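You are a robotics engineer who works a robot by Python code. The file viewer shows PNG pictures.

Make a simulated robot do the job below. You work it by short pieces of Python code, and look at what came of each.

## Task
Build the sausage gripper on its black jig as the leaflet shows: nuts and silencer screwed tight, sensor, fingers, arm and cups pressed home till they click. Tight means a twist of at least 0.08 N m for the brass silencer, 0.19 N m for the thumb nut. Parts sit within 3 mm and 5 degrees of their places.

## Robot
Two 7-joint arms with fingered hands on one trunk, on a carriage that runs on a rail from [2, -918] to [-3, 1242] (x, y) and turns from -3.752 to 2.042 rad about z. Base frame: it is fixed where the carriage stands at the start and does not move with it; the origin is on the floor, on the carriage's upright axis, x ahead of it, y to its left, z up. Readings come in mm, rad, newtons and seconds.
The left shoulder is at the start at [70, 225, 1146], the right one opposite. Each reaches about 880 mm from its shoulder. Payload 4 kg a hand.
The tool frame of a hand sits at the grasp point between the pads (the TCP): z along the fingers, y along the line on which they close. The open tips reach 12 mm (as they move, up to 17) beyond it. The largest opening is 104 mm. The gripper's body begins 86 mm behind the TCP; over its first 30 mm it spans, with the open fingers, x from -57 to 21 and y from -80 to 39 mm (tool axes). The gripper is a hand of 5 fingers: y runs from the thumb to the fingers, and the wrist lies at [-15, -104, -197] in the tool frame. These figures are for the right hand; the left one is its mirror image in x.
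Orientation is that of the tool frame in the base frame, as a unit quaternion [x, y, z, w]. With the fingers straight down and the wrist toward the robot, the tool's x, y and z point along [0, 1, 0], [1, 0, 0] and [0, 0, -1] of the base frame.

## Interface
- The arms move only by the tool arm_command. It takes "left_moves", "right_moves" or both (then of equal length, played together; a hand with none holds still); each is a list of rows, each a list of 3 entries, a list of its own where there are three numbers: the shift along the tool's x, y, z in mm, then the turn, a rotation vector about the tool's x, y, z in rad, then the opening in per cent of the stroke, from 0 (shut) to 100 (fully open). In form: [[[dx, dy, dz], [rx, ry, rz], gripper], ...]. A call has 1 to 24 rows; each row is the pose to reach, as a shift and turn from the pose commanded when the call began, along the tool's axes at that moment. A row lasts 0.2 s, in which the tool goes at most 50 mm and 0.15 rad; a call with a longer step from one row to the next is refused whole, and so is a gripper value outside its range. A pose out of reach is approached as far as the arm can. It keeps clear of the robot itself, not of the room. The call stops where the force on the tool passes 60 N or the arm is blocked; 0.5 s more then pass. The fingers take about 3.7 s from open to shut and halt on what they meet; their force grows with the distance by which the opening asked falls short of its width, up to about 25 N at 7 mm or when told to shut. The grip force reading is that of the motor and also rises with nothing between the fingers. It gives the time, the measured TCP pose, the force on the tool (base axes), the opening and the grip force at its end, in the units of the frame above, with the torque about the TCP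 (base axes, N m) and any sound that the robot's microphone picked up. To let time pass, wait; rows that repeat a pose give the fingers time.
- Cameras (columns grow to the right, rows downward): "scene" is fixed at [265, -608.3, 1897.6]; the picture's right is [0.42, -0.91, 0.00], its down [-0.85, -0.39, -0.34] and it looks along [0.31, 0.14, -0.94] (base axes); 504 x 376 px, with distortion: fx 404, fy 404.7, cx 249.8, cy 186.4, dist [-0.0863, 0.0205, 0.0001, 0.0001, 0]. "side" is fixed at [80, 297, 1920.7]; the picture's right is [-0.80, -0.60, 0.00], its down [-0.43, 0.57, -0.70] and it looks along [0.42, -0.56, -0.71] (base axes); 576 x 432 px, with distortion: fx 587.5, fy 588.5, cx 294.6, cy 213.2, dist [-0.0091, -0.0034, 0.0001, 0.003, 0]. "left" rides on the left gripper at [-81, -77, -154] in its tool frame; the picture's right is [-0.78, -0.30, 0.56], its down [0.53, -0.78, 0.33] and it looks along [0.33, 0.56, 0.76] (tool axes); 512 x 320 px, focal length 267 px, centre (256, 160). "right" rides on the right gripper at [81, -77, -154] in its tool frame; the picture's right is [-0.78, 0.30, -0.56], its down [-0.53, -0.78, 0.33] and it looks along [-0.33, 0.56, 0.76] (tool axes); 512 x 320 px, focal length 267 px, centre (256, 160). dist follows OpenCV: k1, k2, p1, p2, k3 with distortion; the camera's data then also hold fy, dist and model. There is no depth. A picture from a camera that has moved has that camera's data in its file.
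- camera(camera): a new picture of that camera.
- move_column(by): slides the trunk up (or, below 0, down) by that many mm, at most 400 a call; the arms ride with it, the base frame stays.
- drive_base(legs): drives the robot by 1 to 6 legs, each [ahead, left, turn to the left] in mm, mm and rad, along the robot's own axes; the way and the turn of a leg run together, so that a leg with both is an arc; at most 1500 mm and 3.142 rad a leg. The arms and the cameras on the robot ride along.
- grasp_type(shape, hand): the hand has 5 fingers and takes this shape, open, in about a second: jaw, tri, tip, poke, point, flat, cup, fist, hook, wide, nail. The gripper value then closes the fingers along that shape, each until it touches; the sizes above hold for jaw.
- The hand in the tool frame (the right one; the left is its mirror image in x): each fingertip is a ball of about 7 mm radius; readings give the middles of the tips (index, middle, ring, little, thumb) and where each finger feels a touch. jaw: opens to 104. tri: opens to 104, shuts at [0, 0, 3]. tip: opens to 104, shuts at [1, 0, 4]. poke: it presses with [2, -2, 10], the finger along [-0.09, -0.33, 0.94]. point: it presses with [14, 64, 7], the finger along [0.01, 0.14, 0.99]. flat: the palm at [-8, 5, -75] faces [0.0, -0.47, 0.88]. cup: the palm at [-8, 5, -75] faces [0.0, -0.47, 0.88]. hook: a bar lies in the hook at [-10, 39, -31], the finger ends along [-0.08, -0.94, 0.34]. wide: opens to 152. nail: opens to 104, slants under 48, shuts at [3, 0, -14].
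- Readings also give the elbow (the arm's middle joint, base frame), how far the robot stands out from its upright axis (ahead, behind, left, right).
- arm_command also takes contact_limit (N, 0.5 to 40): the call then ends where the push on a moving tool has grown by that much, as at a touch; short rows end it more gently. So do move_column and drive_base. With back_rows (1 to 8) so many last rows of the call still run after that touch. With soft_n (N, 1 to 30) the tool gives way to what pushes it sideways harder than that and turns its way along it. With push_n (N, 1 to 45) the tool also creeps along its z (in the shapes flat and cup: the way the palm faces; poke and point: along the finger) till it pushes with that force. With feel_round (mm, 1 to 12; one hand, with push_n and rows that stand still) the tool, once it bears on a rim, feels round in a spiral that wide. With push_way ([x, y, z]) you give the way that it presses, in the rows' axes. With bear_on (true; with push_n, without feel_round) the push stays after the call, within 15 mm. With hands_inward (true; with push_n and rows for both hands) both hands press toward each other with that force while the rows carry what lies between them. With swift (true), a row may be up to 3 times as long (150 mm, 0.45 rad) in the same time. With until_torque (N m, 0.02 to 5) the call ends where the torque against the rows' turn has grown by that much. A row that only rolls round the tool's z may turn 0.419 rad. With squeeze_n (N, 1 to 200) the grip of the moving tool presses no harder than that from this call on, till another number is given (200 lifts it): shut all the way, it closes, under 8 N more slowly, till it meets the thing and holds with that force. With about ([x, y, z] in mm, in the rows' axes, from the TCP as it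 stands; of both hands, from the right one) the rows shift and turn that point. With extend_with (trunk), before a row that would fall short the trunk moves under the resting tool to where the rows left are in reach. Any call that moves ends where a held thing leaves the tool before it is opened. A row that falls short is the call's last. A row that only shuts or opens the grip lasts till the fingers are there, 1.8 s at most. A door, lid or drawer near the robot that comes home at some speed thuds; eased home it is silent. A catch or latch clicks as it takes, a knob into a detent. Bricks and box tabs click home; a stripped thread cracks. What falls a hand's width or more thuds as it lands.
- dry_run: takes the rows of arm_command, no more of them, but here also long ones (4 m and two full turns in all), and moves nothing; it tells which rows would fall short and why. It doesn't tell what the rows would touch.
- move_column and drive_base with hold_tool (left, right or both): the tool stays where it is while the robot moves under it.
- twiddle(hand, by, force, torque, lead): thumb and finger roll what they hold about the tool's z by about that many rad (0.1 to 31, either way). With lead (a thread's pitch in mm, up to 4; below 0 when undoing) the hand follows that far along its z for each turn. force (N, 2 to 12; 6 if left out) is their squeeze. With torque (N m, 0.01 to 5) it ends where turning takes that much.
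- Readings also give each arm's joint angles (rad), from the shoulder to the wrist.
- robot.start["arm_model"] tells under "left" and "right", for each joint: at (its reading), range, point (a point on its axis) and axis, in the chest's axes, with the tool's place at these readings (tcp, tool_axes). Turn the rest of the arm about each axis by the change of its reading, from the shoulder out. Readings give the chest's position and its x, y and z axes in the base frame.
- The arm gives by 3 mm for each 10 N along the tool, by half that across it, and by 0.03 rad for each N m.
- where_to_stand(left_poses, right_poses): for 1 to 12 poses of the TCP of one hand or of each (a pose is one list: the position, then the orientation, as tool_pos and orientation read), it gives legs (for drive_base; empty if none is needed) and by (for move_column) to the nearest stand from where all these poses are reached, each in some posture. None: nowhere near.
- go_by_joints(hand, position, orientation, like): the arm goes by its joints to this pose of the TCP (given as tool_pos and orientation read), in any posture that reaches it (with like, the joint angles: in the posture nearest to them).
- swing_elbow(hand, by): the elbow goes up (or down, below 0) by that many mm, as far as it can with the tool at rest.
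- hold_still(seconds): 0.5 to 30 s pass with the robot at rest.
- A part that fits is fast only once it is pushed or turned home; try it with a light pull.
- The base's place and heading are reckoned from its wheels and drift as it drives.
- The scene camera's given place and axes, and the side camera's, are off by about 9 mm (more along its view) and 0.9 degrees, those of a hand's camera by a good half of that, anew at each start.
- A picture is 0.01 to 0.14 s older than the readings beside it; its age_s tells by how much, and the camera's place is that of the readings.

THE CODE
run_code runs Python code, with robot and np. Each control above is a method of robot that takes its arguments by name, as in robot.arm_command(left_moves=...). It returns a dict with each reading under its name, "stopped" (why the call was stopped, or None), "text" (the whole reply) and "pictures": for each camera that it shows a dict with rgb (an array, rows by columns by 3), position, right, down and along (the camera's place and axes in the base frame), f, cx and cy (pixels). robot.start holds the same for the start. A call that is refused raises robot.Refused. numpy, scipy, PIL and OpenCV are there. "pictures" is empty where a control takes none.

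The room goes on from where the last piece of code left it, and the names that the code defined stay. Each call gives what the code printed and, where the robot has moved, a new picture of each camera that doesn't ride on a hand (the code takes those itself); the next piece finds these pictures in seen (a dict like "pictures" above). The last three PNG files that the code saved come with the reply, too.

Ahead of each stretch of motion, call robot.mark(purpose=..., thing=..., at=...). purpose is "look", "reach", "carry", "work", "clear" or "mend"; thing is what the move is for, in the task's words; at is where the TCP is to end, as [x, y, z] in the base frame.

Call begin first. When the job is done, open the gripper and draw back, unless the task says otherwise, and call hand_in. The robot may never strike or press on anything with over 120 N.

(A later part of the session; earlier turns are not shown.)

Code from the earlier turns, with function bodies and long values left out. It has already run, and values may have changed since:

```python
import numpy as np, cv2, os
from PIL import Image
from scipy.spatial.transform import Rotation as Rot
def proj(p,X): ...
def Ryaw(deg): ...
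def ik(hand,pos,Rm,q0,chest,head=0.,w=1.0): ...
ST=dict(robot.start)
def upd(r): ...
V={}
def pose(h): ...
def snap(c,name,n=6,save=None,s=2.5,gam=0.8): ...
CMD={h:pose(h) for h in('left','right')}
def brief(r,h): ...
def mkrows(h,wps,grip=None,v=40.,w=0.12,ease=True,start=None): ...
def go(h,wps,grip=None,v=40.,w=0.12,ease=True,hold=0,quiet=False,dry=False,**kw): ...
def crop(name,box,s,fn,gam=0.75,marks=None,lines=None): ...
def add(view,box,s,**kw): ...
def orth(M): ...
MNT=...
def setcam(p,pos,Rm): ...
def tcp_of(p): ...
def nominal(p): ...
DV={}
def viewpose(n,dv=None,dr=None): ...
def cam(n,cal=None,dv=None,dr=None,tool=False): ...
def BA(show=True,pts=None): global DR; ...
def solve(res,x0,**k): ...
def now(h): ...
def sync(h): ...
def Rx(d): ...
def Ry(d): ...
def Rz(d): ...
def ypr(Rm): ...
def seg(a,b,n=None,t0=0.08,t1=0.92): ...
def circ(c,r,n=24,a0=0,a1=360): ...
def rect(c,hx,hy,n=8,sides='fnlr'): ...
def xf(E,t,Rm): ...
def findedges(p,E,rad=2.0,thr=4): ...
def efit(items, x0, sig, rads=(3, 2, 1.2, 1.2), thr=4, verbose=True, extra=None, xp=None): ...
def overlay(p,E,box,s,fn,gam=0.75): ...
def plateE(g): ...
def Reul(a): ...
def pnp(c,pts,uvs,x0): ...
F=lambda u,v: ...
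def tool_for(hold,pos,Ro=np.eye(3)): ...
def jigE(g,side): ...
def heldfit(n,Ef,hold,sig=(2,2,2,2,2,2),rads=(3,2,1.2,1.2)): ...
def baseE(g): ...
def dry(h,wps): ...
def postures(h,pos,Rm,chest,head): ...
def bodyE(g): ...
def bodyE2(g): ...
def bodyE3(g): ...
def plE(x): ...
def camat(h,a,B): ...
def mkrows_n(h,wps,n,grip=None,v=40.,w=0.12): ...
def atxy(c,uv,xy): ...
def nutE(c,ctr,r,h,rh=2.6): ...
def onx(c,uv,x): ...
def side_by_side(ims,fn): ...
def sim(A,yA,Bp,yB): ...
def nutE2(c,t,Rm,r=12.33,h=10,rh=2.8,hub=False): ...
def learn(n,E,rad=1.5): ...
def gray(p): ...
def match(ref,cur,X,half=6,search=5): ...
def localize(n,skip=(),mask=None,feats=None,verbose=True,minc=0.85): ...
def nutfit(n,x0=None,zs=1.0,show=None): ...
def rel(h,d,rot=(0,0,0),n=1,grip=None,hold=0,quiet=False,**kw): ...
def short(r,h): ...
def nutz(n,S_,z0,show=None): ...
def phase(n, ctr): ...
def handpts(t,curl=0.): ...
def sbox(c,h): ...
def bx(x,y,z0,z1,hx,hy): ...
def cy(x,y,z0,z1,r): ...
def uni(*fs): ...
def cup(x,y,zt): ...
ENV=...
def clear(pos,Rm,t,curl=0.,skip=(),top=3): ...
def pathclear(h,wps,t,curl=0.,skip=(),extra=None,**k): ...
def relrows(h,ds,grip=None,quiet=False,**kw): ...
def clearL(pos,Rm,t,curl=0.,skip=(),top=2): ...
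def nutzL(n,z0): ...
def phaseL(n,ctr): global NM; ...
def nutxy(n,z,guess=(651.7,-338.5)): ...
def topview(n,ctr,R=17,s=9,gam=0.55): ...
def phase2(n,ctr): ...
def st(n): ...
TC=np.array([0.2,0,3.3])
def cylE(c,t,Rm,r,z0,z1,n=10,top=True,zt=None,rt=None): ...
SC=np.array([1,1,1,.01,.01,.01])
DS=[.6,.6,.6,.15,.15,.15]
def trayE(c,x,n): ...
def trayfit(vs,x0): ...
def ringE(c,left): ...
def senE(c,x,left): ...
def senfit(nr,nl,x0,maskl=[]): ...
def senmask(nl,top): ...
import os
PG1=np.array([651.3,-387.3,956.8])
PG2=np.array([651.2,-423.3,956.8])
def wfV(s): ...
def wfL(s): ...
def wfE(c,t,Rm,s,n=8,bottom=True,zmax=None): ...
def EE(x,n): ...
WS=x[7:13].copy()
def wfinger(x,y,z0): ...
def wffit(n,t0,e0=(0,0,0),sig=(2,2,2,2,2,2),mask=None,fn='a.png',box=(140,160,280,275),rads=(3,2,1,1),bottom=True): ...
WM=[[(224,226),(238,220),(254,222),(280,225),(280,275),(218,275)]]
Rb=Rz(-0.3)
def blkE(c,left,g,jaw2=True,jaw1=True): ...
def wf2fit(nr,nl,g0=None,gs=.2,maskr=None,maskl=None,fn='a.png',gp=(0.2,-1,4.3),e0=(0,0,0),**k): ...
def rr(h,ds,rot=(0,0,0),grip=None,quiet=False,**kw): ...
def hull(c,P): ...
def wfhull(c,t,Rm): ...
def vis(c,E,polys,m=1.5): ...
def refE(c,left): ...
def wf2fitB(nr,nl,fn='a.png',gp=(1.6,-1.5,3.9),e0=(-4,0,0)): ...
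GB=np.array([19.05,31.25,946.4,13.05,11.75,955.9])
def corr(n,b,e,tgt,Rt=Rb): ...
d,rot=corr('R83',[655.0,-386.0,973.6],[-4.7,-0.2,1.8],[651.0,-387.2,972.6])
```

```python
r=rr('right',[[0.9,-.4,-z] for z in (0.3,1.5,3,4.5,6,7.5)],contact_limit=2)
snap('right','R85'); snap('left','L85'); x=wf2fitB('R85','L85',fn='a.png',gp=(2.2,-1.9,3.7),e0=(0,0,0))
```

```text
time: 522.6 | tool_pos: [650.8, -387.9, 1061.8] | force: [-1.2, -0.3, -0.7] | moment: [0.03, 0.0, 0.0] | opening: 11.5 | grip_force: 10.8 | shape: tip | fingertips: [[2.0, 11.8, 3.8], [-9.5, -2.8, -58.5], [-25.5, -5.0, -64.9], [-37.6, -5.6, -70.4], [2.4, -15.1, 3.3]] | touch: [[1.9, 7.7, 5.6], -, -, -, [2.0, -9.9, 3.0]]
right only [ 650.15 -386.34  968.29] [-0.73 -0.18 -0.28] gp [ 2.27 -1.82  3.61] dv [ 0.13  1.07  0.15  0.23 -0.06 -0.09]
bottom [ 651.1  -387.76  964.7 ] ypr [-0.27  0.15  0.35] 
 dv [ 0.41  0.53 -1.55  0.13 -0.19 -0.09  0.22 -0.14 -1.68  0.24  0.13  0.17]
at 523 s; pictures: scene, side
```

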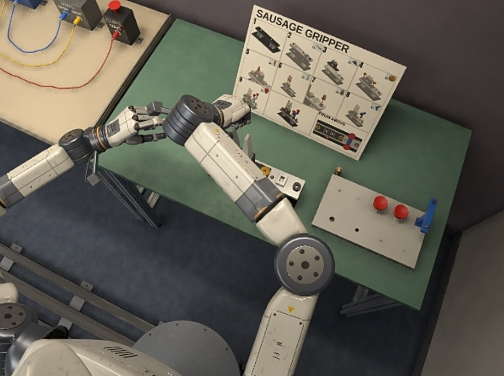

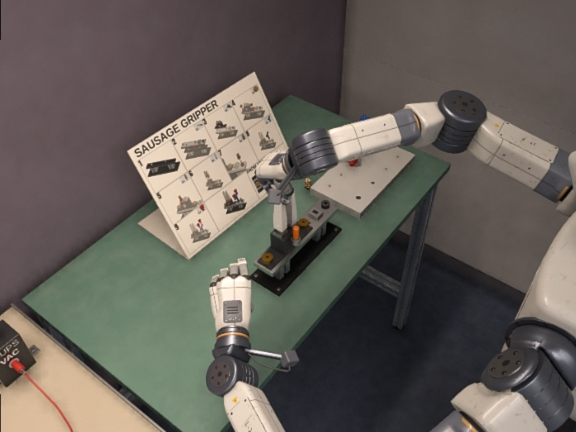

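```python
robot.mark(purpose='work',thing='second white finger',at=(pose('right')[0]+[0,0,-10]).tolist())
r=rr('right',[[-0.2,0.1,-z] for z in np.arange(1.5,12.1,1.5)],contact_limit=7)
snap('right','R86'); snap('left','L86'); x=wf2fitB('R86','L86',fn='a.png',gp=(2.2,-1.9,3.7),e0=(0,0,0))
crop('L86',(325,115,435,215),8,'b.png');
```

```text
time: 524.5 | tool_pos: [651.1, -389.5, 1051.7] | force: [0.6, 0.6, 2.9] | moment: [0.01, 0.0, -0.01] | opening: 11.7 | grip_force: 11.2 | shape: tip | fingertips: [[0.9, 11.8, 4.1], [-9.5, -2.8, -58.5], [-25.5, -5.0, -64.9], [-37.6, -5.6, -70.4], [0.6, -15.0, 3.6]] | touch: [[1.9, 7.6, 5.5], -, -, -, [1.4, -9.6, 2.4]] | heard: snap
right only [ 650.2  -386.36  958.96] [-0.97 -0.09 -0.14] gp [ 2.04 -1.91  3.03] dv [ 0.11  1.32 -0.36  0.23 -0.15 -0.13]
bottom [ 650.88 -387.5   956.27] ypr [-0.42  0.46  0.62] 
 dv [ 0.27  1.15 -0.85  0.19 -0.12 -0.12  0.37 -0.16 -1.38  0.26  0.03  0.15]
at 525 s; pictures: scene, side, b.png
```

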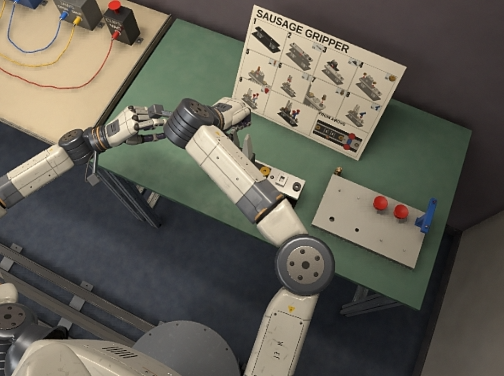

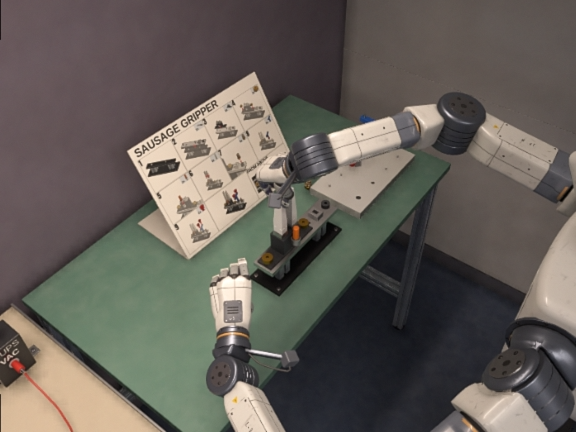

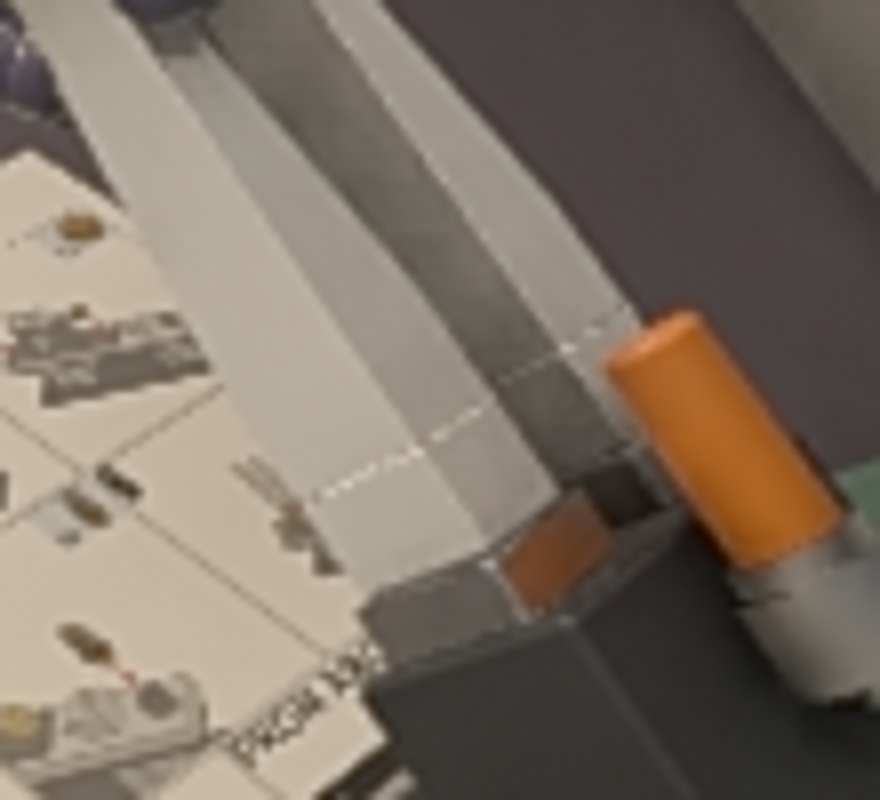

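```python
r=rel('right',[0,0.2,3.2],n=3,hold=2)
snap('left','L87'); DV['L87']=DV['L61']; crop('L87',(325,115,435,215),6,'b.png')
SI=np.array([766.2,-653,856.]); ims=[]
for n in V:
    if n[0] in 'RL' and V[n].get('cam') in MNT:
        try: c=cam(n)
        except Exception: continue
        X=SI-[0,0,15]; d=X-c['position']; u=proj(c,X)[0]
        if d@c['along']>0 and 10<u[0]<500 and 10<u[1]<310 and np.linalg.norm(d)<420: print(n,c['position'].round(),round(np.linalg.norm(d)),u.round())
```

```text
time: 525.6 | tool_pos: [651.0, -389.3, 1051.6] | force: [2.6, -1.9, 0.3] | mean force: [1.65, -1.47, 0.38] | moment: [-0.01, -0.04, -0.02] | opening: 11.7 | grip_force: 11.2 | shape: tip | fingertips: [[0.9, 11.8, 4.1], [-9.5, -2.8, -58.5], [-25.5, -5.0, -64.9], [-37.6, -5.6, -70.4], [0.6, -15.0, 3.6]] | touch: [[2.4, 8.2, 5.6], -, -, -, [1.1, -10.1, 3.7]]
L8 [ 573. -553. 1062.] 310 [426.  13.]
R2 [ 574. -681. 1120.] 340 [109.  81.]
R7 [ 545. -438. 1111.] 410 [332. 266.]
R8 [ 552. -428. 1083.] 393 [354. 276.]
R9 [ 553. -428. 1076.] 389 [358. 277.]
R10 [ 553. -429. 1075.] 388 [358. 276.]
R11 [ 552. -430. 1071.] 386 [361. 275.]
R12 [ 553. -429. 1069.] 384 [361. 274.]
R13 [ 551. -430. 1066.] 383 [363. 276.]
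R14 [ 641. -367. 1068.] 385 [310. 125.]
R15 [ 551. -430. 1064.] 382 [364. 275.]
R16 [ 552. -430. 1065.] 381 [363. 274.]
R17 [ 589. -390. 1063.] 387 [343. 188.]
R18 [ 550. -430. 1067.] 384 [365. 281.]
R19 [ 552. -432. 1067.] 382 [365. 281.]
R20 [ 552. -431. 1067.] 382 [365. 281.]
R21 [ 561. -416. 1067.] 387 [363. 251.]
R22 [ 569. -405. 1067.] 389 [358. 227.]
R23 [ 550. -746. 1039.] 308 [267.  97.]
R24 [ 550. -749. 1013.] 292 [279.  81.]
R25 [ 550. -748. 1014.] 293 [279.  83.]
R29 [ 607. -806. 1092.] 334 [145.  44.]
R34 [ 628. -819. 1072.] 316 [132.  16.]
R71 [ 639. -568. 1101.] 302 [172. 168.]
R72 [ 637. -567. 1073.] 280 [188. 162.]
R73 [ 637. -566. 1072.] 279 [189. 162.]
R80 [ 638. -623. 1097.] 287 [132. 135.]
R81 [ 635. -622. 1072.] 268 [141. 127.]
R82 [ 637. -622. 1072.] 267 [141. 129.]
at 526 s; pictures: scene, side, b.png
```

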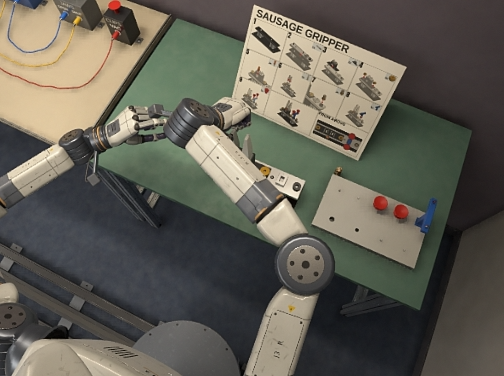

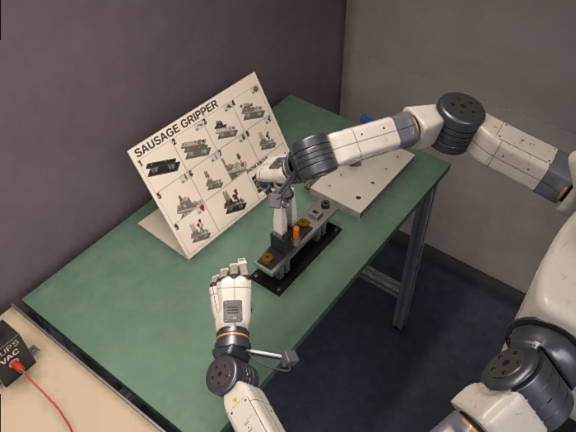

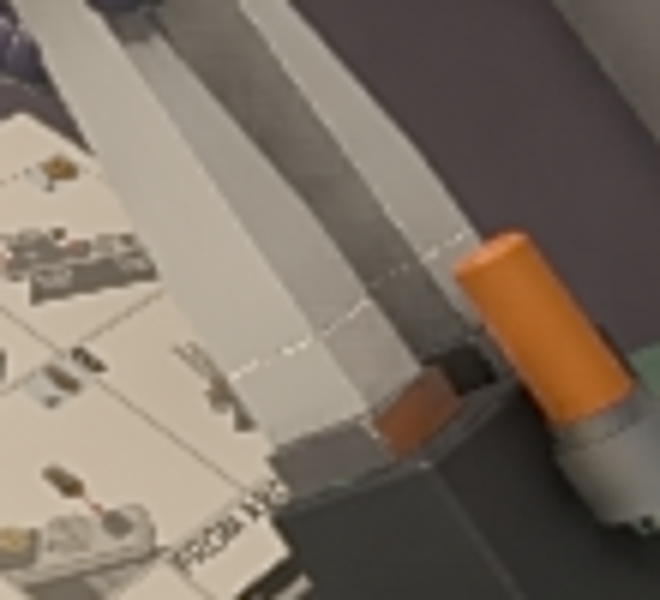

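```python
r=rel('right',[0.2,-0.2,1.6],n=2,hold=2)
snap('left','L88'); DV['L88']=DV['L61']; crop('L88',(325,115,435,215),5,'b.png')
ims=[]
for n in ['R81','R72','R14','R17','R24','R29']:
    c=cam(n); u=proj(c,SI-[0,0,15])[0].astype(int)
    ims.append(crop(n,(u[0]-22,u[1]-22,u[0]+22,u[1]+22),14,None,0.7,marks=proj(c,[SI,SI-[0,0,36.4]])))
Image.fromarray(np.vstack([np.hstack(ims[:3]),np.hstack(ims[3:])])).save('c.png')
```

```text
time: 526.5 | tool_pos: [651.4, -389.3, 1052.1] | force: [0.3, -1.3, -3.9] | mean force: [1.64, -1.93, -3.32] | moment: [-0.01, 0.0, -0.03] | opening: 11.7 | grip_force: 10.8 | shape: tip | fingertips: [[0.9, 11.8, 4.1], [-9.5, -2.8, -58.5], [-25.5, -5.0, -64.9], [-37.6, -5.6, -70.4], [2.2, -15.1, 2.6]] | touch: [[1.6, 7.6, 4.8], -, -, -, [1.6, -9.9, 3.7]]
at 527 s; pictures: scene, side, b.png, c.png
```

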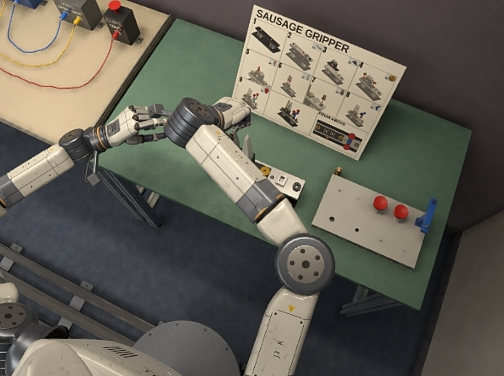

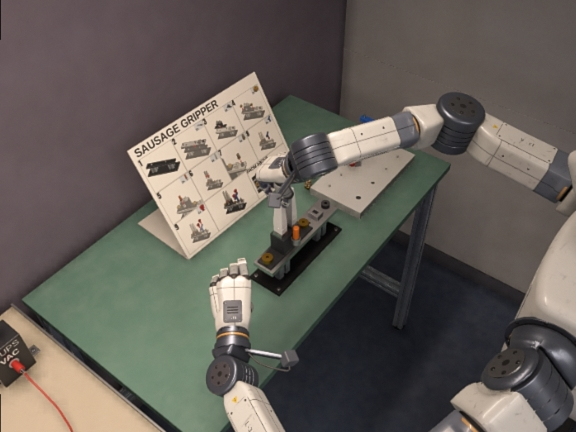

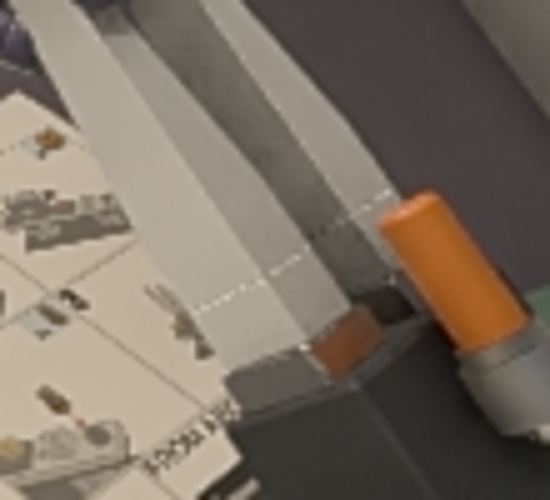

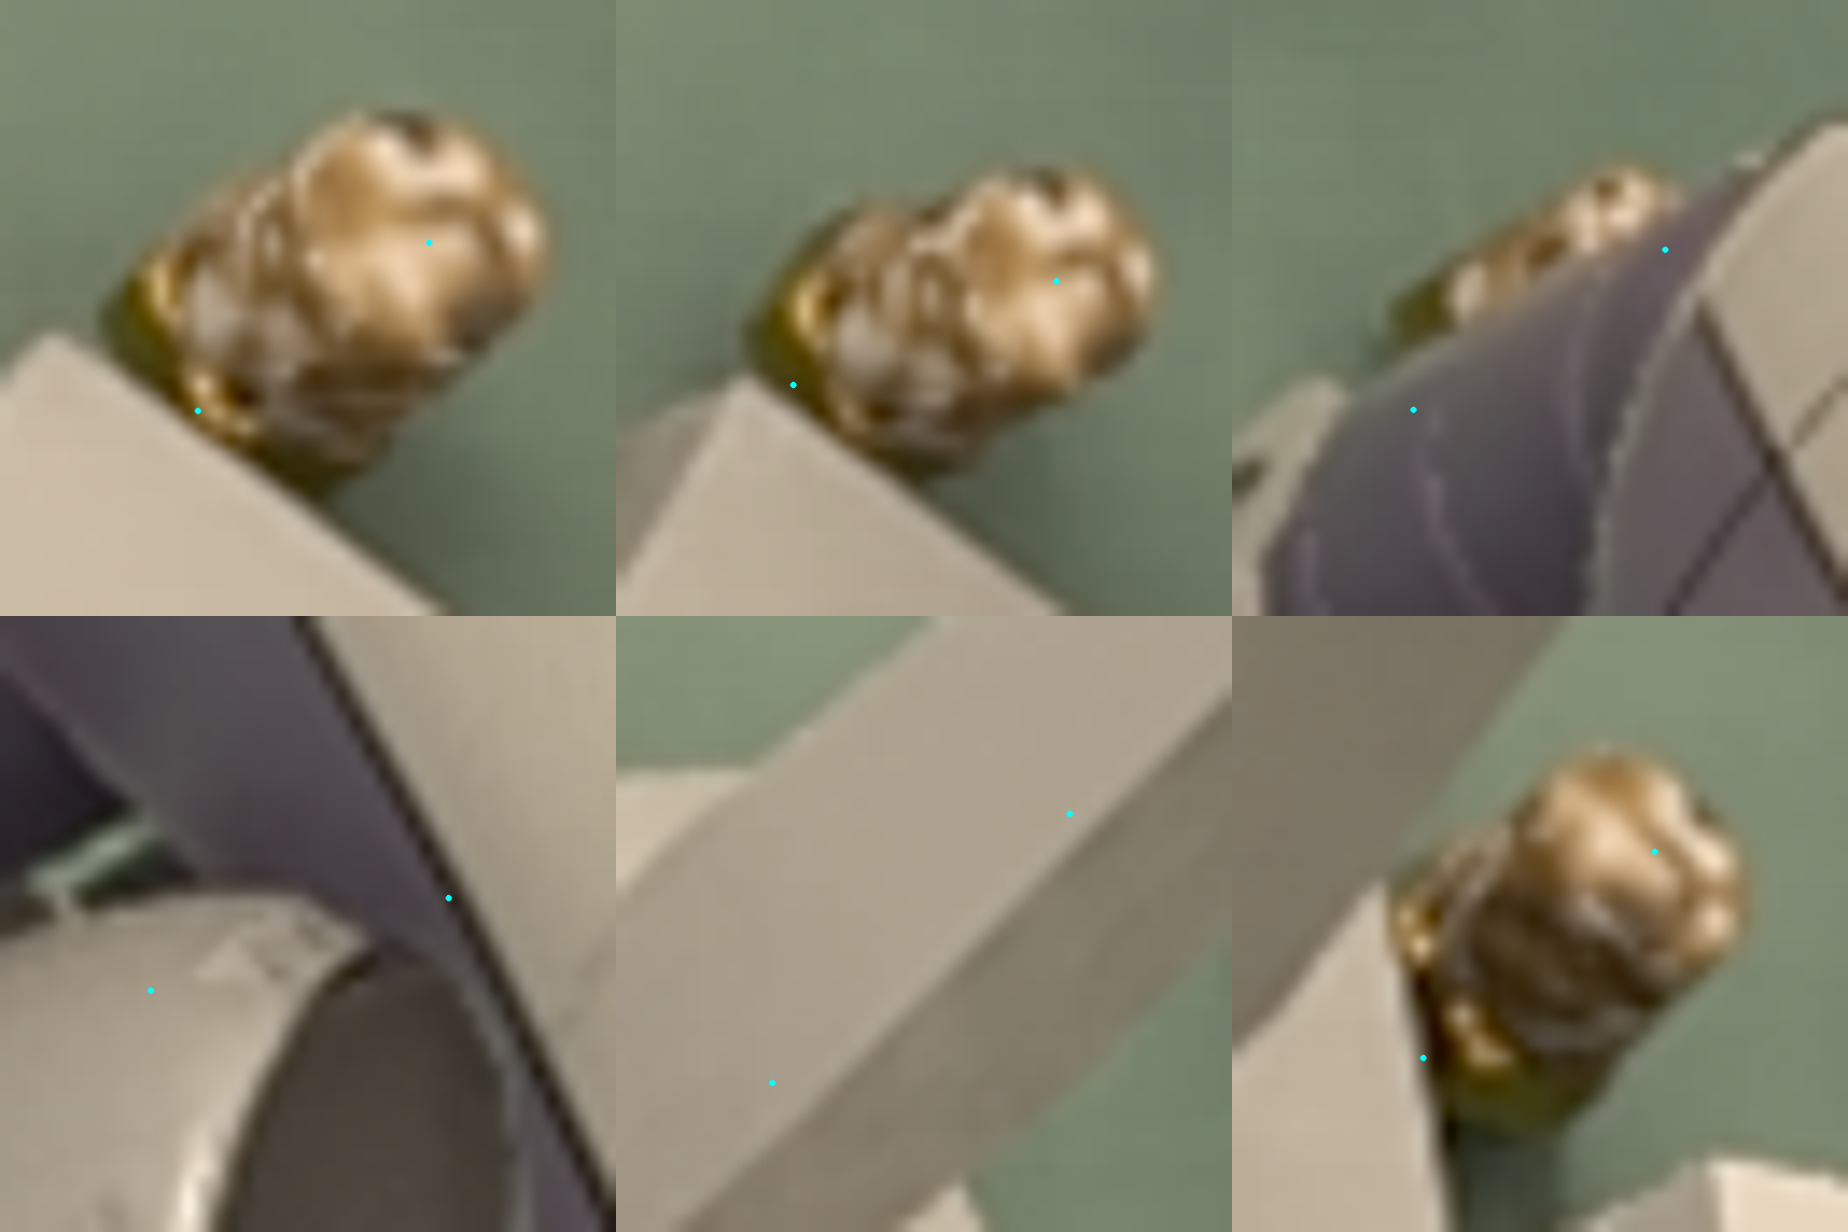

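```python
ENV['wf2']=wfinger(PG1[0],PG1[1],956.5)
vs=['R81','R72','R71','R80','R29','R2']
for n in vs: V[n]['mask']=[]; V[n]['eg']=0.8
def silE(c,t,Rm,r): return np.vstack([cylE(c,t,Rm,r,-12,0,6,top=True)])
x=efit([(cam(n),lambda x,n=n:silE(cam(n),x[:3],np.eye(3),x[3])) for n in vs],[766.2,-653,855.5,8.3],[2,2,2,1],rads=(2,1.5,1))
SI=x[:3].copy(); ims=[]
for n in vs:
    c=cam(n); u=proj(c,SI-[0,0,15])[0].astype(int)
    ims.append(overlay(c,np.vstack([silE(c,SI,np.eye(3),x[3]),seg((751,-641,844.5),(751,-680,844.5),10,0,1),seg((751,-641,844.5),(720,-641,844.5),8,0,1)]),(u[0]-22,u[1]-22,u[0]+22,u[1]+22),12,None,0.7))
Image.fromarray(np.vstack([np.hstack(ims[:3]),np.hstack(ims[3:])])).save('c.png')
ch=np.array(ST['chest position'])
for yaw in(70,80,90,100):
  for tl in(-15,-20,-25,-30):
    Rm=Ryaw(yaw)@Ry(tl); p=np.r_[SI[:2],846]-Rm@TC
    print(yaw,tl,postures('right',p,Rm,ch,0),clear(p,Rm,22,top=2),clear(p,Rm,16,skip=('sil',),top=1))
```

```text
fit [ 766.41 -653.49  853.81    7.84] 
 sd [0.09 0.04 0.17 0.04] 
 n/med [(23, 0.46), (24, 0.5), (23, 0.35), (22, 0.3), (22, 0.5), (24, 0.44)]
70 -15 637 [(-0.8, 'tray', 'thumb'), (5.3, 'sil', 'index')] [(1.0, 'tray', 'thumb')]
70 -20 622 [(-1.0, 'tray', 'thumb'), (5.3, 'sil', 'index')] [(0.7, 'tray', 'thumb')]
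70 -25 607 [(-1.2, 'tray', 'thumb'), (5.3, 'sil', 'index')] [(0.4, 'tray', 'thumb')]
70 -30 593 [(-1.5, 'tray', 'thumb'), (5.3, 'sil', 'index')] [(-0.0, 'tray', 'thumb')]
80 -15 654 [(2.8, 'tray', 'thumb'), (5.2, 'sil', 'index')] [(3.7, 'tray', 'thumb')]
80 -20 638 [(2.5, 'tray', 'thumb'), (5.2, 'sil', 'index')] [(3.4, 'tray', 'thumb')]
80 -25 622 [(2.1, 'tray', 'thumb'), (5.2, 'sil', 'index')] [(2.9, 'tray', 'thumb')]
80 -30 608 [(1.6, 'tray', 'thumb'), (5.2, 'sil', 'index')] [(2.4, 'tray', 'thumb')]
90 -15 672 [(5.1, 'sil', 'index'), (6.7, 'tray', 'thumb')] [(6.7, 'tray', 'thumb')]
90 -20 656 [(5.1, 'sil', 'index'), (6.3, 'tray', 'thumb')] [(6.3, 'tray', 'thumb')]
90 -25 641 [(5.1, 'sil', 'index'), (5.8, 'tray', 'thumb')] [(5.8, 'tray', 'thumb')]
90 -30 626 [(5.1, 'sil', 'index'), (5.2, 'tray', 'thumb')] [(5.2, 'tray', 'thumb')]
100 -15 691 [(5.1, 'sil', 'index'), (8.2, 'tray', 'index')] [(6.0, 'tray', 'index')]
100 -20 676 [(5.1, 'sil', 'index'), (8.2, 'tray', 'index')] [(5.9, 'tray', 'index')]
100 -25 661 [(5.1, 'sil', 'index'), (8.2, 'tray', 'index')] [(5.7, 'tray', 'index')]
100 -30 647 [(5.1, 'sil', 'index'), (8.1, 'tray', 'index')] [(5.5, 'tray', 'index')]
at 527 s; pictures: c.png
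```

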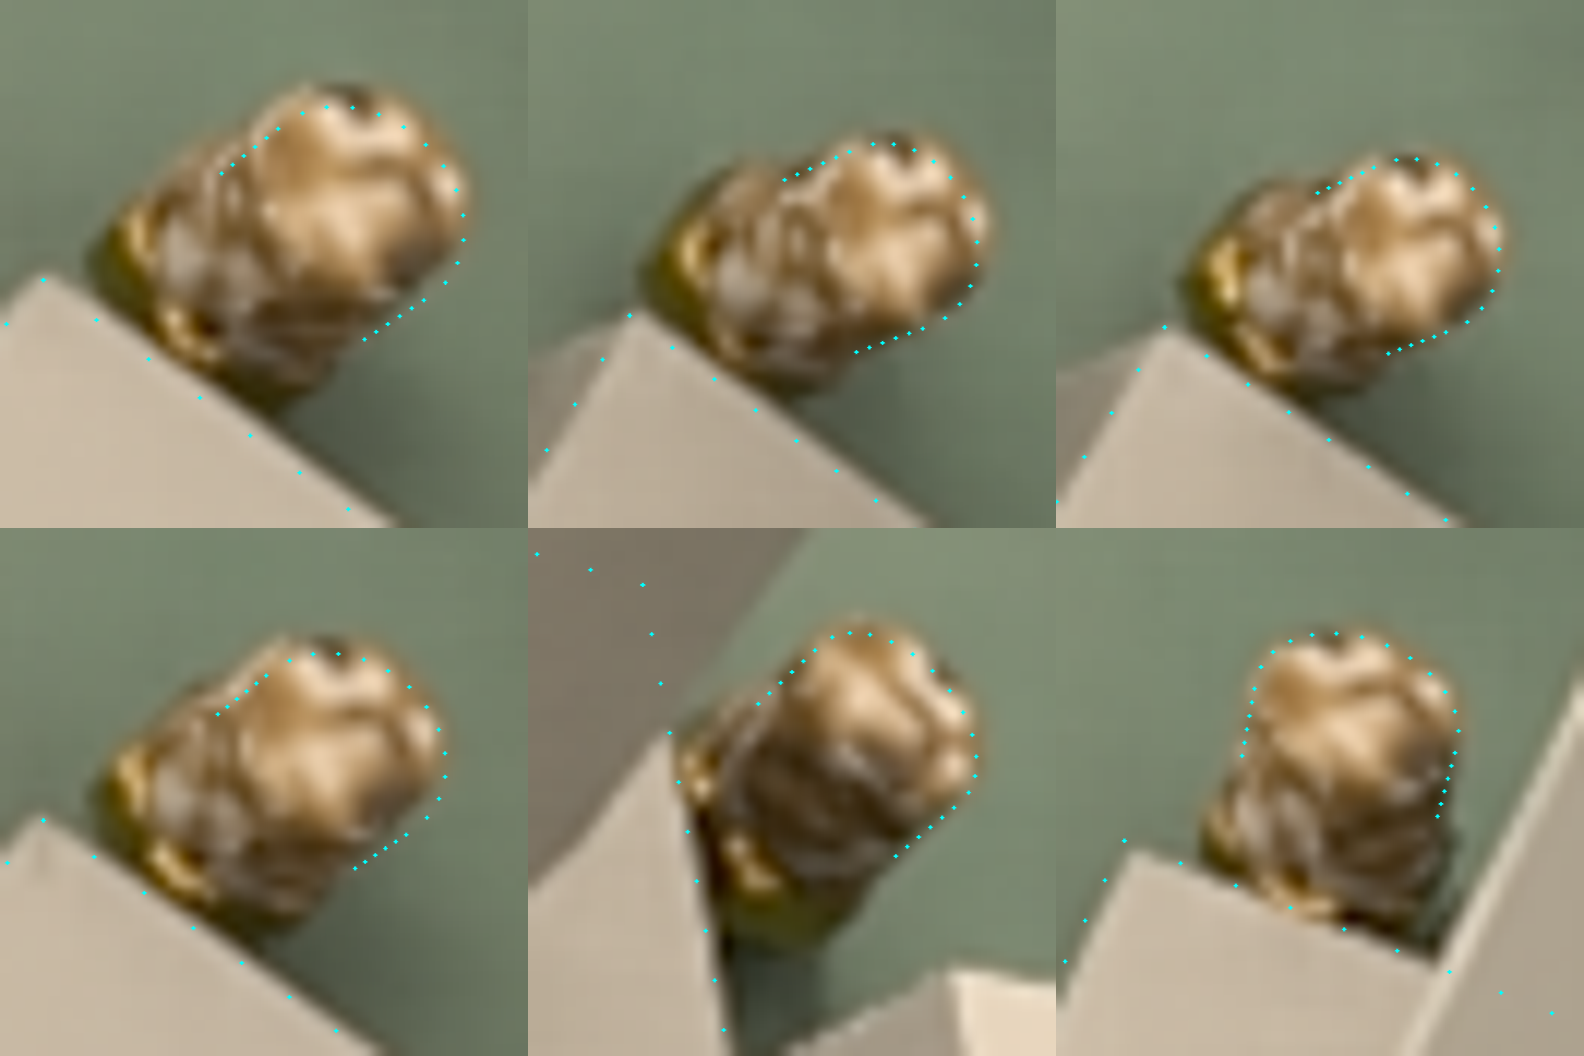

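```python
Rsi=Ryaw(88)@Ry(-25)
tg=np.r_[SI[:2],846]-Rsi@TC
sync('right'); p0,Rs=CMD['right']
wps=[(p0+[0,0,30],Rs),(p0+[22,-50,42],Ryaw(8)@Ry(-13)),(np.array([735,-580,1010]),Ryaw(55)@Ry(-20)),(tg+[-2,4,70],Rsi),(tg+[0,0,30],Rsi)]
print(pathclear('right',wps,23.5)); dry('right',wps+[(tg,Rsi)])
```

```text
((5.7, 'wf2', 'thumb'), [653.0, -388.0, 1060.0])
every row is in reach
right fingertips at the last pose, as now bent (base frame): [[767.0, -642.0, 848.0], [749.0, -656.0, 909.0], [760.0, -658.0, 922.0], [769.0, -660.0, 932.0], [764.0, -669.0, 849.0]]
at 527 s; pictures: scene, side
```

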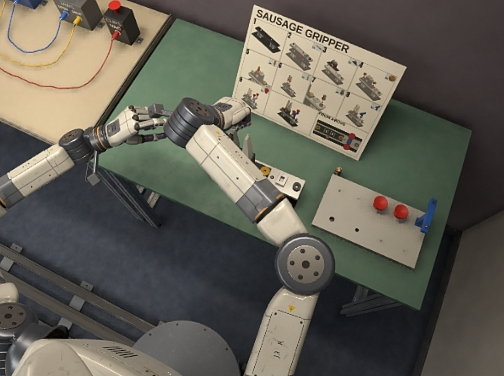

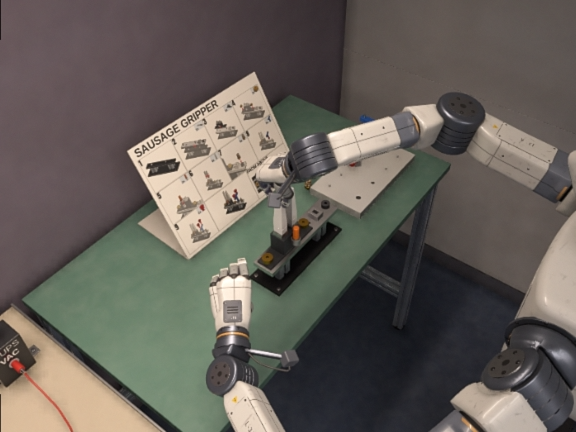

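```python
robot.mark(purpose='clear',thing='second white finger',at=(p0+[0,0,32]).tolist())
r=relrows('right',[[0,0,0],[0,0,4],[0,0,16],[2,-3,32]],grip=28)
sync('right'); print(pathclear('right',wps[1:],23.5))
robot.mark(purpose='reach',thing='brass silencer',at=tg.tolist())
r=go('right',wps[1:],grip=28,hold=1,quiet=True); short(r,'right')
snap('right','R90',save='a.png'); c=cam('R90'); u=proj(c,SI-[0,0,15])[0].astype(int); print(u)
side_by_side([crop('R90',(u[0]-35,u[1]-30,u[0]+35,u[1]+30),14,None,0.7),overlay(c,np.vstack([silE(c,SI,np.eye(3),8),seg((751,-641,844.5),(751,-680,844.5),10,0,1)]),(u[0]-35,u[1]-30,u[0]+35,u[1]+30),14,None,0.7)],'b.png')
```

```text
time: 528.3 | tool_pos: [653.5, -391.4, 1087.3] | force: [0.5, 0.5, 0.1] | moment: [0.0, 0.0, 0.0] | opening: 31.0 | grip_force: 0.0 | shape: tip | fingertips: [[0.0, 22.0, 2.9], [-8.3, -3.3, -48.3], [-24.6, -7.4, -55.8], [-36.0, -8.5, -62.4], [-0.4, -22.5, 2.8]]
((15.8, 'sil', 'index'), [765.0, -653.0, 879.0])
stopped: None | err [-1.3   2.95 -1.78] [-0.12 -0.18 -0.14]
time: 532.0 | tool_pos: [763.9, -650.5, 877.3] | force: [0.2, -0.4, -0.1] | moment: [-0.01, -0.04, 0.0] | opening: 31.0 | grip_force: 0.1 | shape: tip | fingertips: [[0.0, 22.0, 2.9], [-8.4, -3.9, -47.6], [-24.6, -7.4, -55.8], [-36.0, -8.5, -62.4], [-0.4, -22.5, 2.8]]
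[211 216]
at 532 s; pictures: scene, side, a.png, b.png
```

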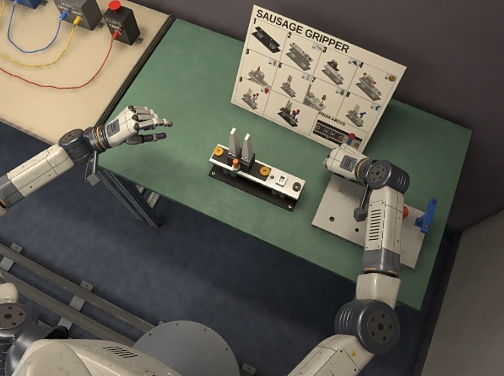

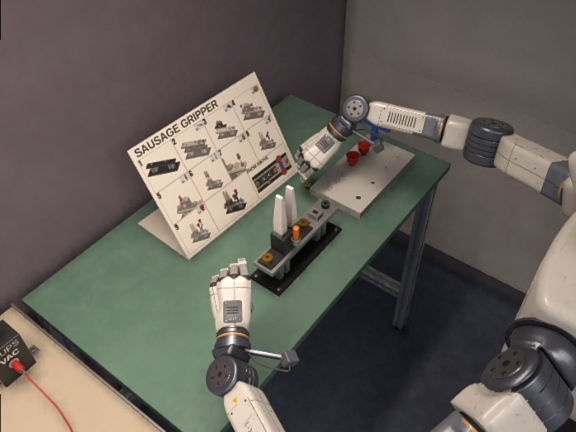

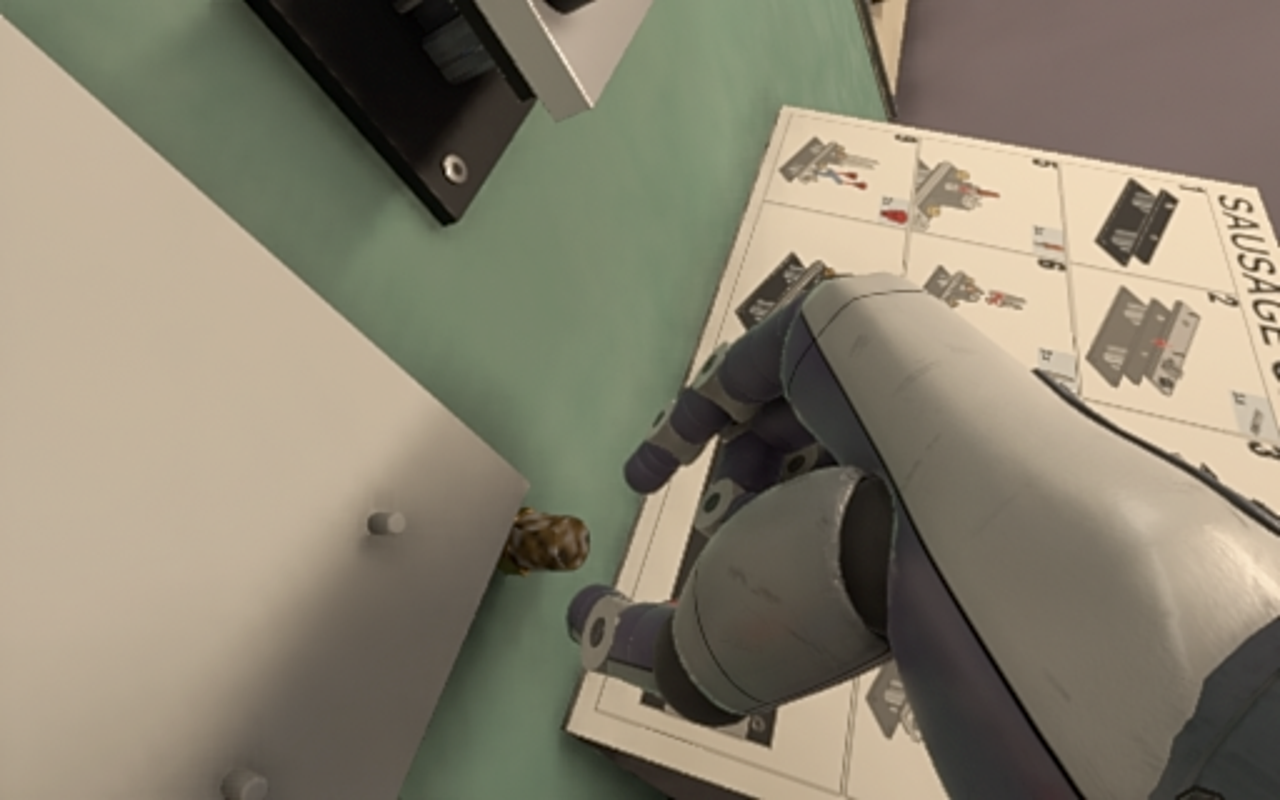

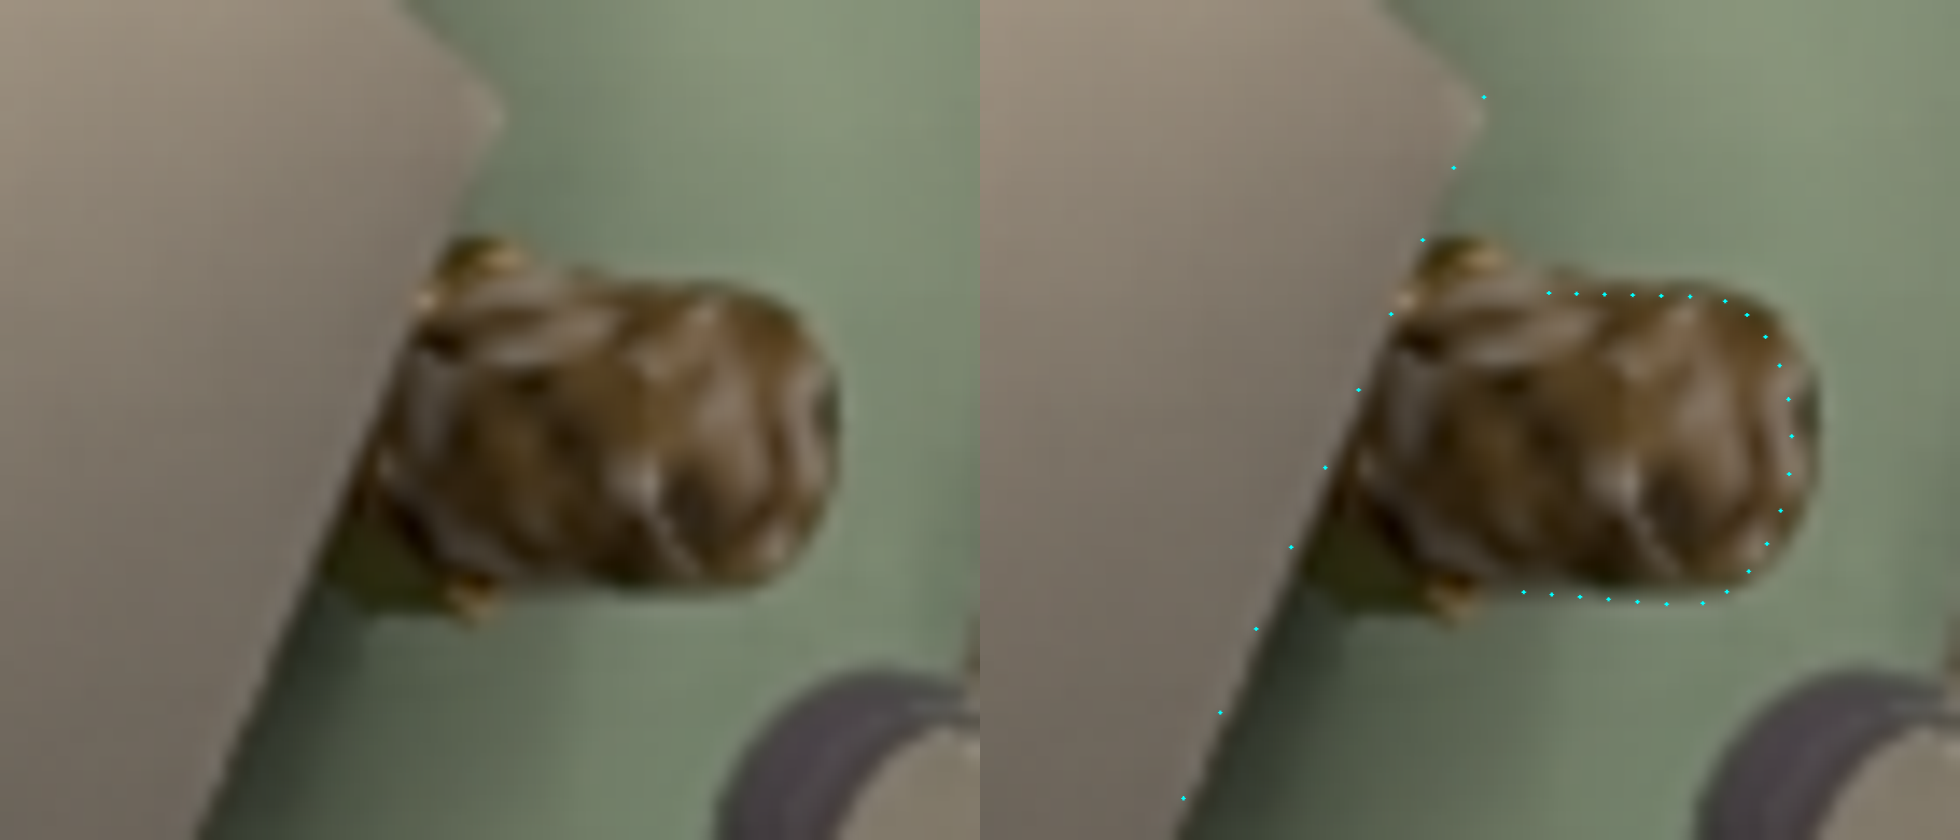

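```python
def chroma(n):
    f=V[n]['fl']; q=(f[...,0]-f[...,1])/(f[...,0]+f[...,1]+10)
    p=dict(V[n]); p['fl']=np.repeat(np.clip((q+0.06)/0.11,0,1)[...,None],3,2)*150.; p['mask']=[]; p['eg']=1.0; V[n+'c']=p
def coneE(c,t,Rm,r0,r1,z0,z1,n=8,top=True):
    o=Rm.T@(c['position']-t); a=np.arctan2(o[1],o[0]); rc=r0+(r1-r0)*(o[2]-z0)/(z1-z0); b=np.arccos(np.clip(rc/np.hypot(o[0],o[1]),-1,1))
    E=[seg((r0*np.cos(a+s*b),r0*np.sin(a+s*b),z0),(r1*np.cos(a+s*b),r1*np.sin(a+s*b),z1),n) for s in(-1,1)]
    if top: E.append(circ((0,0,z1),r1,12,np.degrees(a+b)+8,np.degrees(a-b)+352))
    return xf(np.vstack(E),t,Rm)
vs=['R90','R81','R72','R71','R80','R29','R2']
for n in vs: chroma(n); V[n]['mask']=[]
def trE(x,n):
    E=[seg((0,-3,0),(0,-28,0),10)]+([seg((-3,0,0),(-40,0,0),12)] if n!='R29' else [])
    return xf(np.vstack(E),np.r_[x[5:7],844.5],Rz(x[7]))
it=[]
for i,n in enumerate(vs):
    cf=lambda x,i=i,n=n:cam(n,dv=x[8+6*i:14+6*i]*SC); cc=lambda x,i=i,n=n:cam(n+'c',dv=x[8+6*i:14+6*i]*SC)
    it+=[(cf,lambda x,n=n:trE(x,n)),(cc,lambda x,cc=cc:coneE(cc(x),x[:3],np.eye(3),x[4],x[3],-15,0))]
x=efit(it,np.r_[766.4,-653.2,855.5,7.8,8.7,751.6,-641.6,0.6,np.zeros(42)],np.r_[2,2,2,1,1,2,2,1,DS*7],rads=(2.5,1.5,1,1),thr=3,verbose=False)
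print(x[:8],x[8:].reshape(-1,6)); ims=[]
for i,n in enumerate(vs):
    DV[n]=x[8+6*i:14+6*i]*SC; c=cam(n); u=proj(c,x[:3]-[0,0,15])[0].astype(int)
    ims.append(overlay(c,np.vstack([coneE(c,x[:3],np.eye(3),x[4],x[3],-15,0),trE(x,n)]),(u[0]-26,u[1]-26,u[0]+26,u[1]+26),11,None,0.7))
Image.fromarray(np.vstack([np.hstack(ims[:3]),np.hstack(ims[4:])])).save('c.png'); SI=x[:3].copy(); SR=x[3:5].copy()
```

```text
[ 767.16 -652.83  855.32    8.29    9.23  751.64 -640.89    0.3 ] [[-0.72 -0.63  1.27 -0.01 -0.07  0.06]
 [-0.3  -0.33 -0.28 -0.05  0.03 -0.07]
 [ 0.1   0.33 -0.58  0.02  0.04  0.12]
 [ 0.16  0.45 -0.74  0.02  0.03  0.11]
 [ 0.22 -0.5  -0.26 -0.06 -0.   -0.05]
 [ 0.05 -0.13  0.17  0.   -0.02 -0.02]
 [ 0.41  0.72  0.54  0.11 -0.06 -0.14]]
at 532 s; pictures: c.png
```

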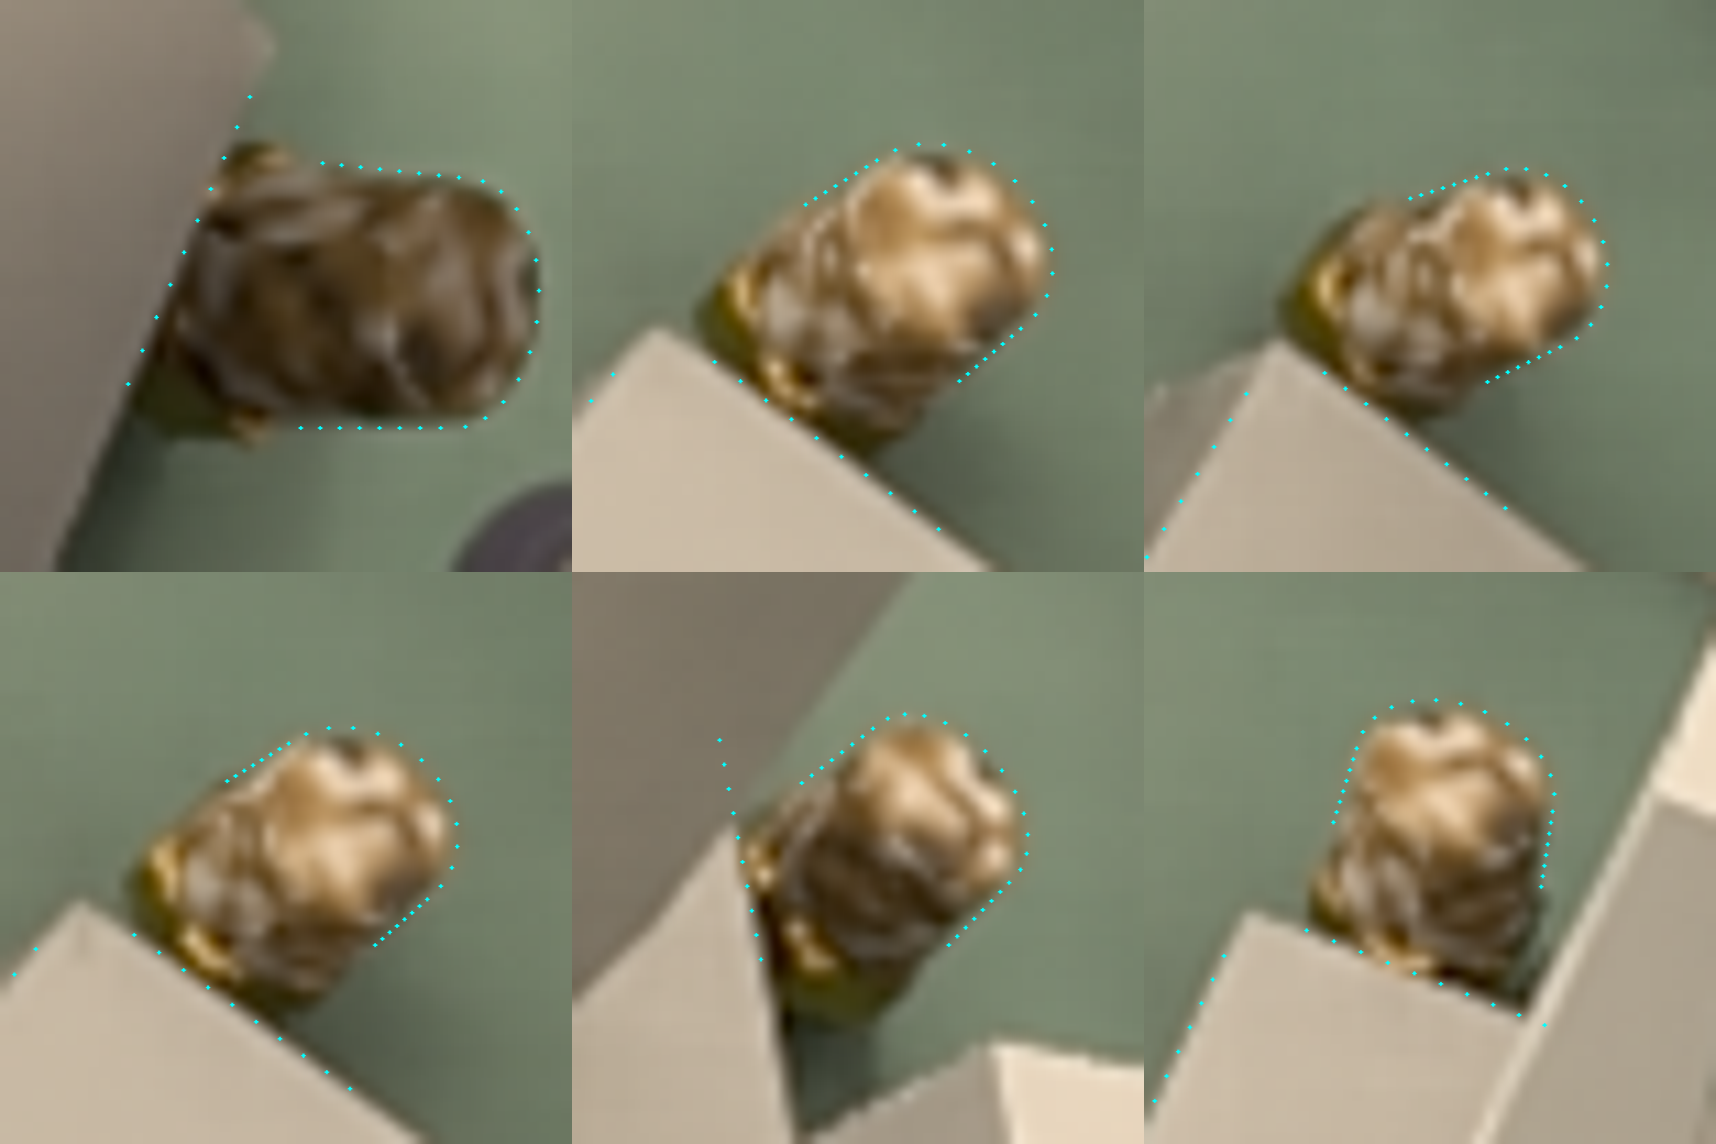

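```python
XS=x.copy()
CMD['right']=viewpose('R90'); GPs=np.array([0.3,-0.8,3.3])
tg=np.r_[SI[:2],844.5]-Rsi@GPs
r=go('right',[(tg+[0,0,20],Rsi),(tg,Rsi)],v=7,hold=1,quiet=True,contact_limit=3)
def silview(n,mask,fn='a.png'):
    chroma(n); V[n]['mask']=V[n+'c']['mask']=mask
    cf=lambda x:cam(n,dv=x*SC); cc=lambda x:cam(n+'c',dv=x*SC)
    fs=lambda x:coneE(cc(x),SI,np.eye(3),SR[1]-.2,SR[0]-.2,-15,0)
    d=efit([(cf,lambda x:trE(XS,n)),(cc,fs)],DV['R90']/SC,np.array(DS)*1.5,rads=(2.5,1.5,1,1),thr=3)
    DV[n]=d*SC; a,B=viewpose(n); g=a+B@GPs; print('pinch centre',g,'off',SI[:2]-g[:2])
    overlay(cf(d),np.vstack([fs(d),trE(XS,n)]),(195,170,285,260),11,fn,0.7); return SI[:2]-g[:2]
snap('right','R91'); off=silview('R91',[[(225,238),(240,231),(280,235),(280,275),(222,275)],[(248,180),(270,170),(272,190),(256,199),(248,192)]])
```

```text
stopped: None | err [ 3.43 -2.6  -0.02] [-0.03 -0.07 -0.  ]
fit [-1.31  0.53  1.13 -0.05 -0.13  0.17] 
 sd [0.43 0.26 0.36 0.22 0.2  0.17] 
 n/med [(22, 0.06), (23, 0.27)]
pinch centre [ 769.19 -654.68  845.9 ] off [-2.02  1.84]
at 534 s; pictures: scene, side, a.png
```

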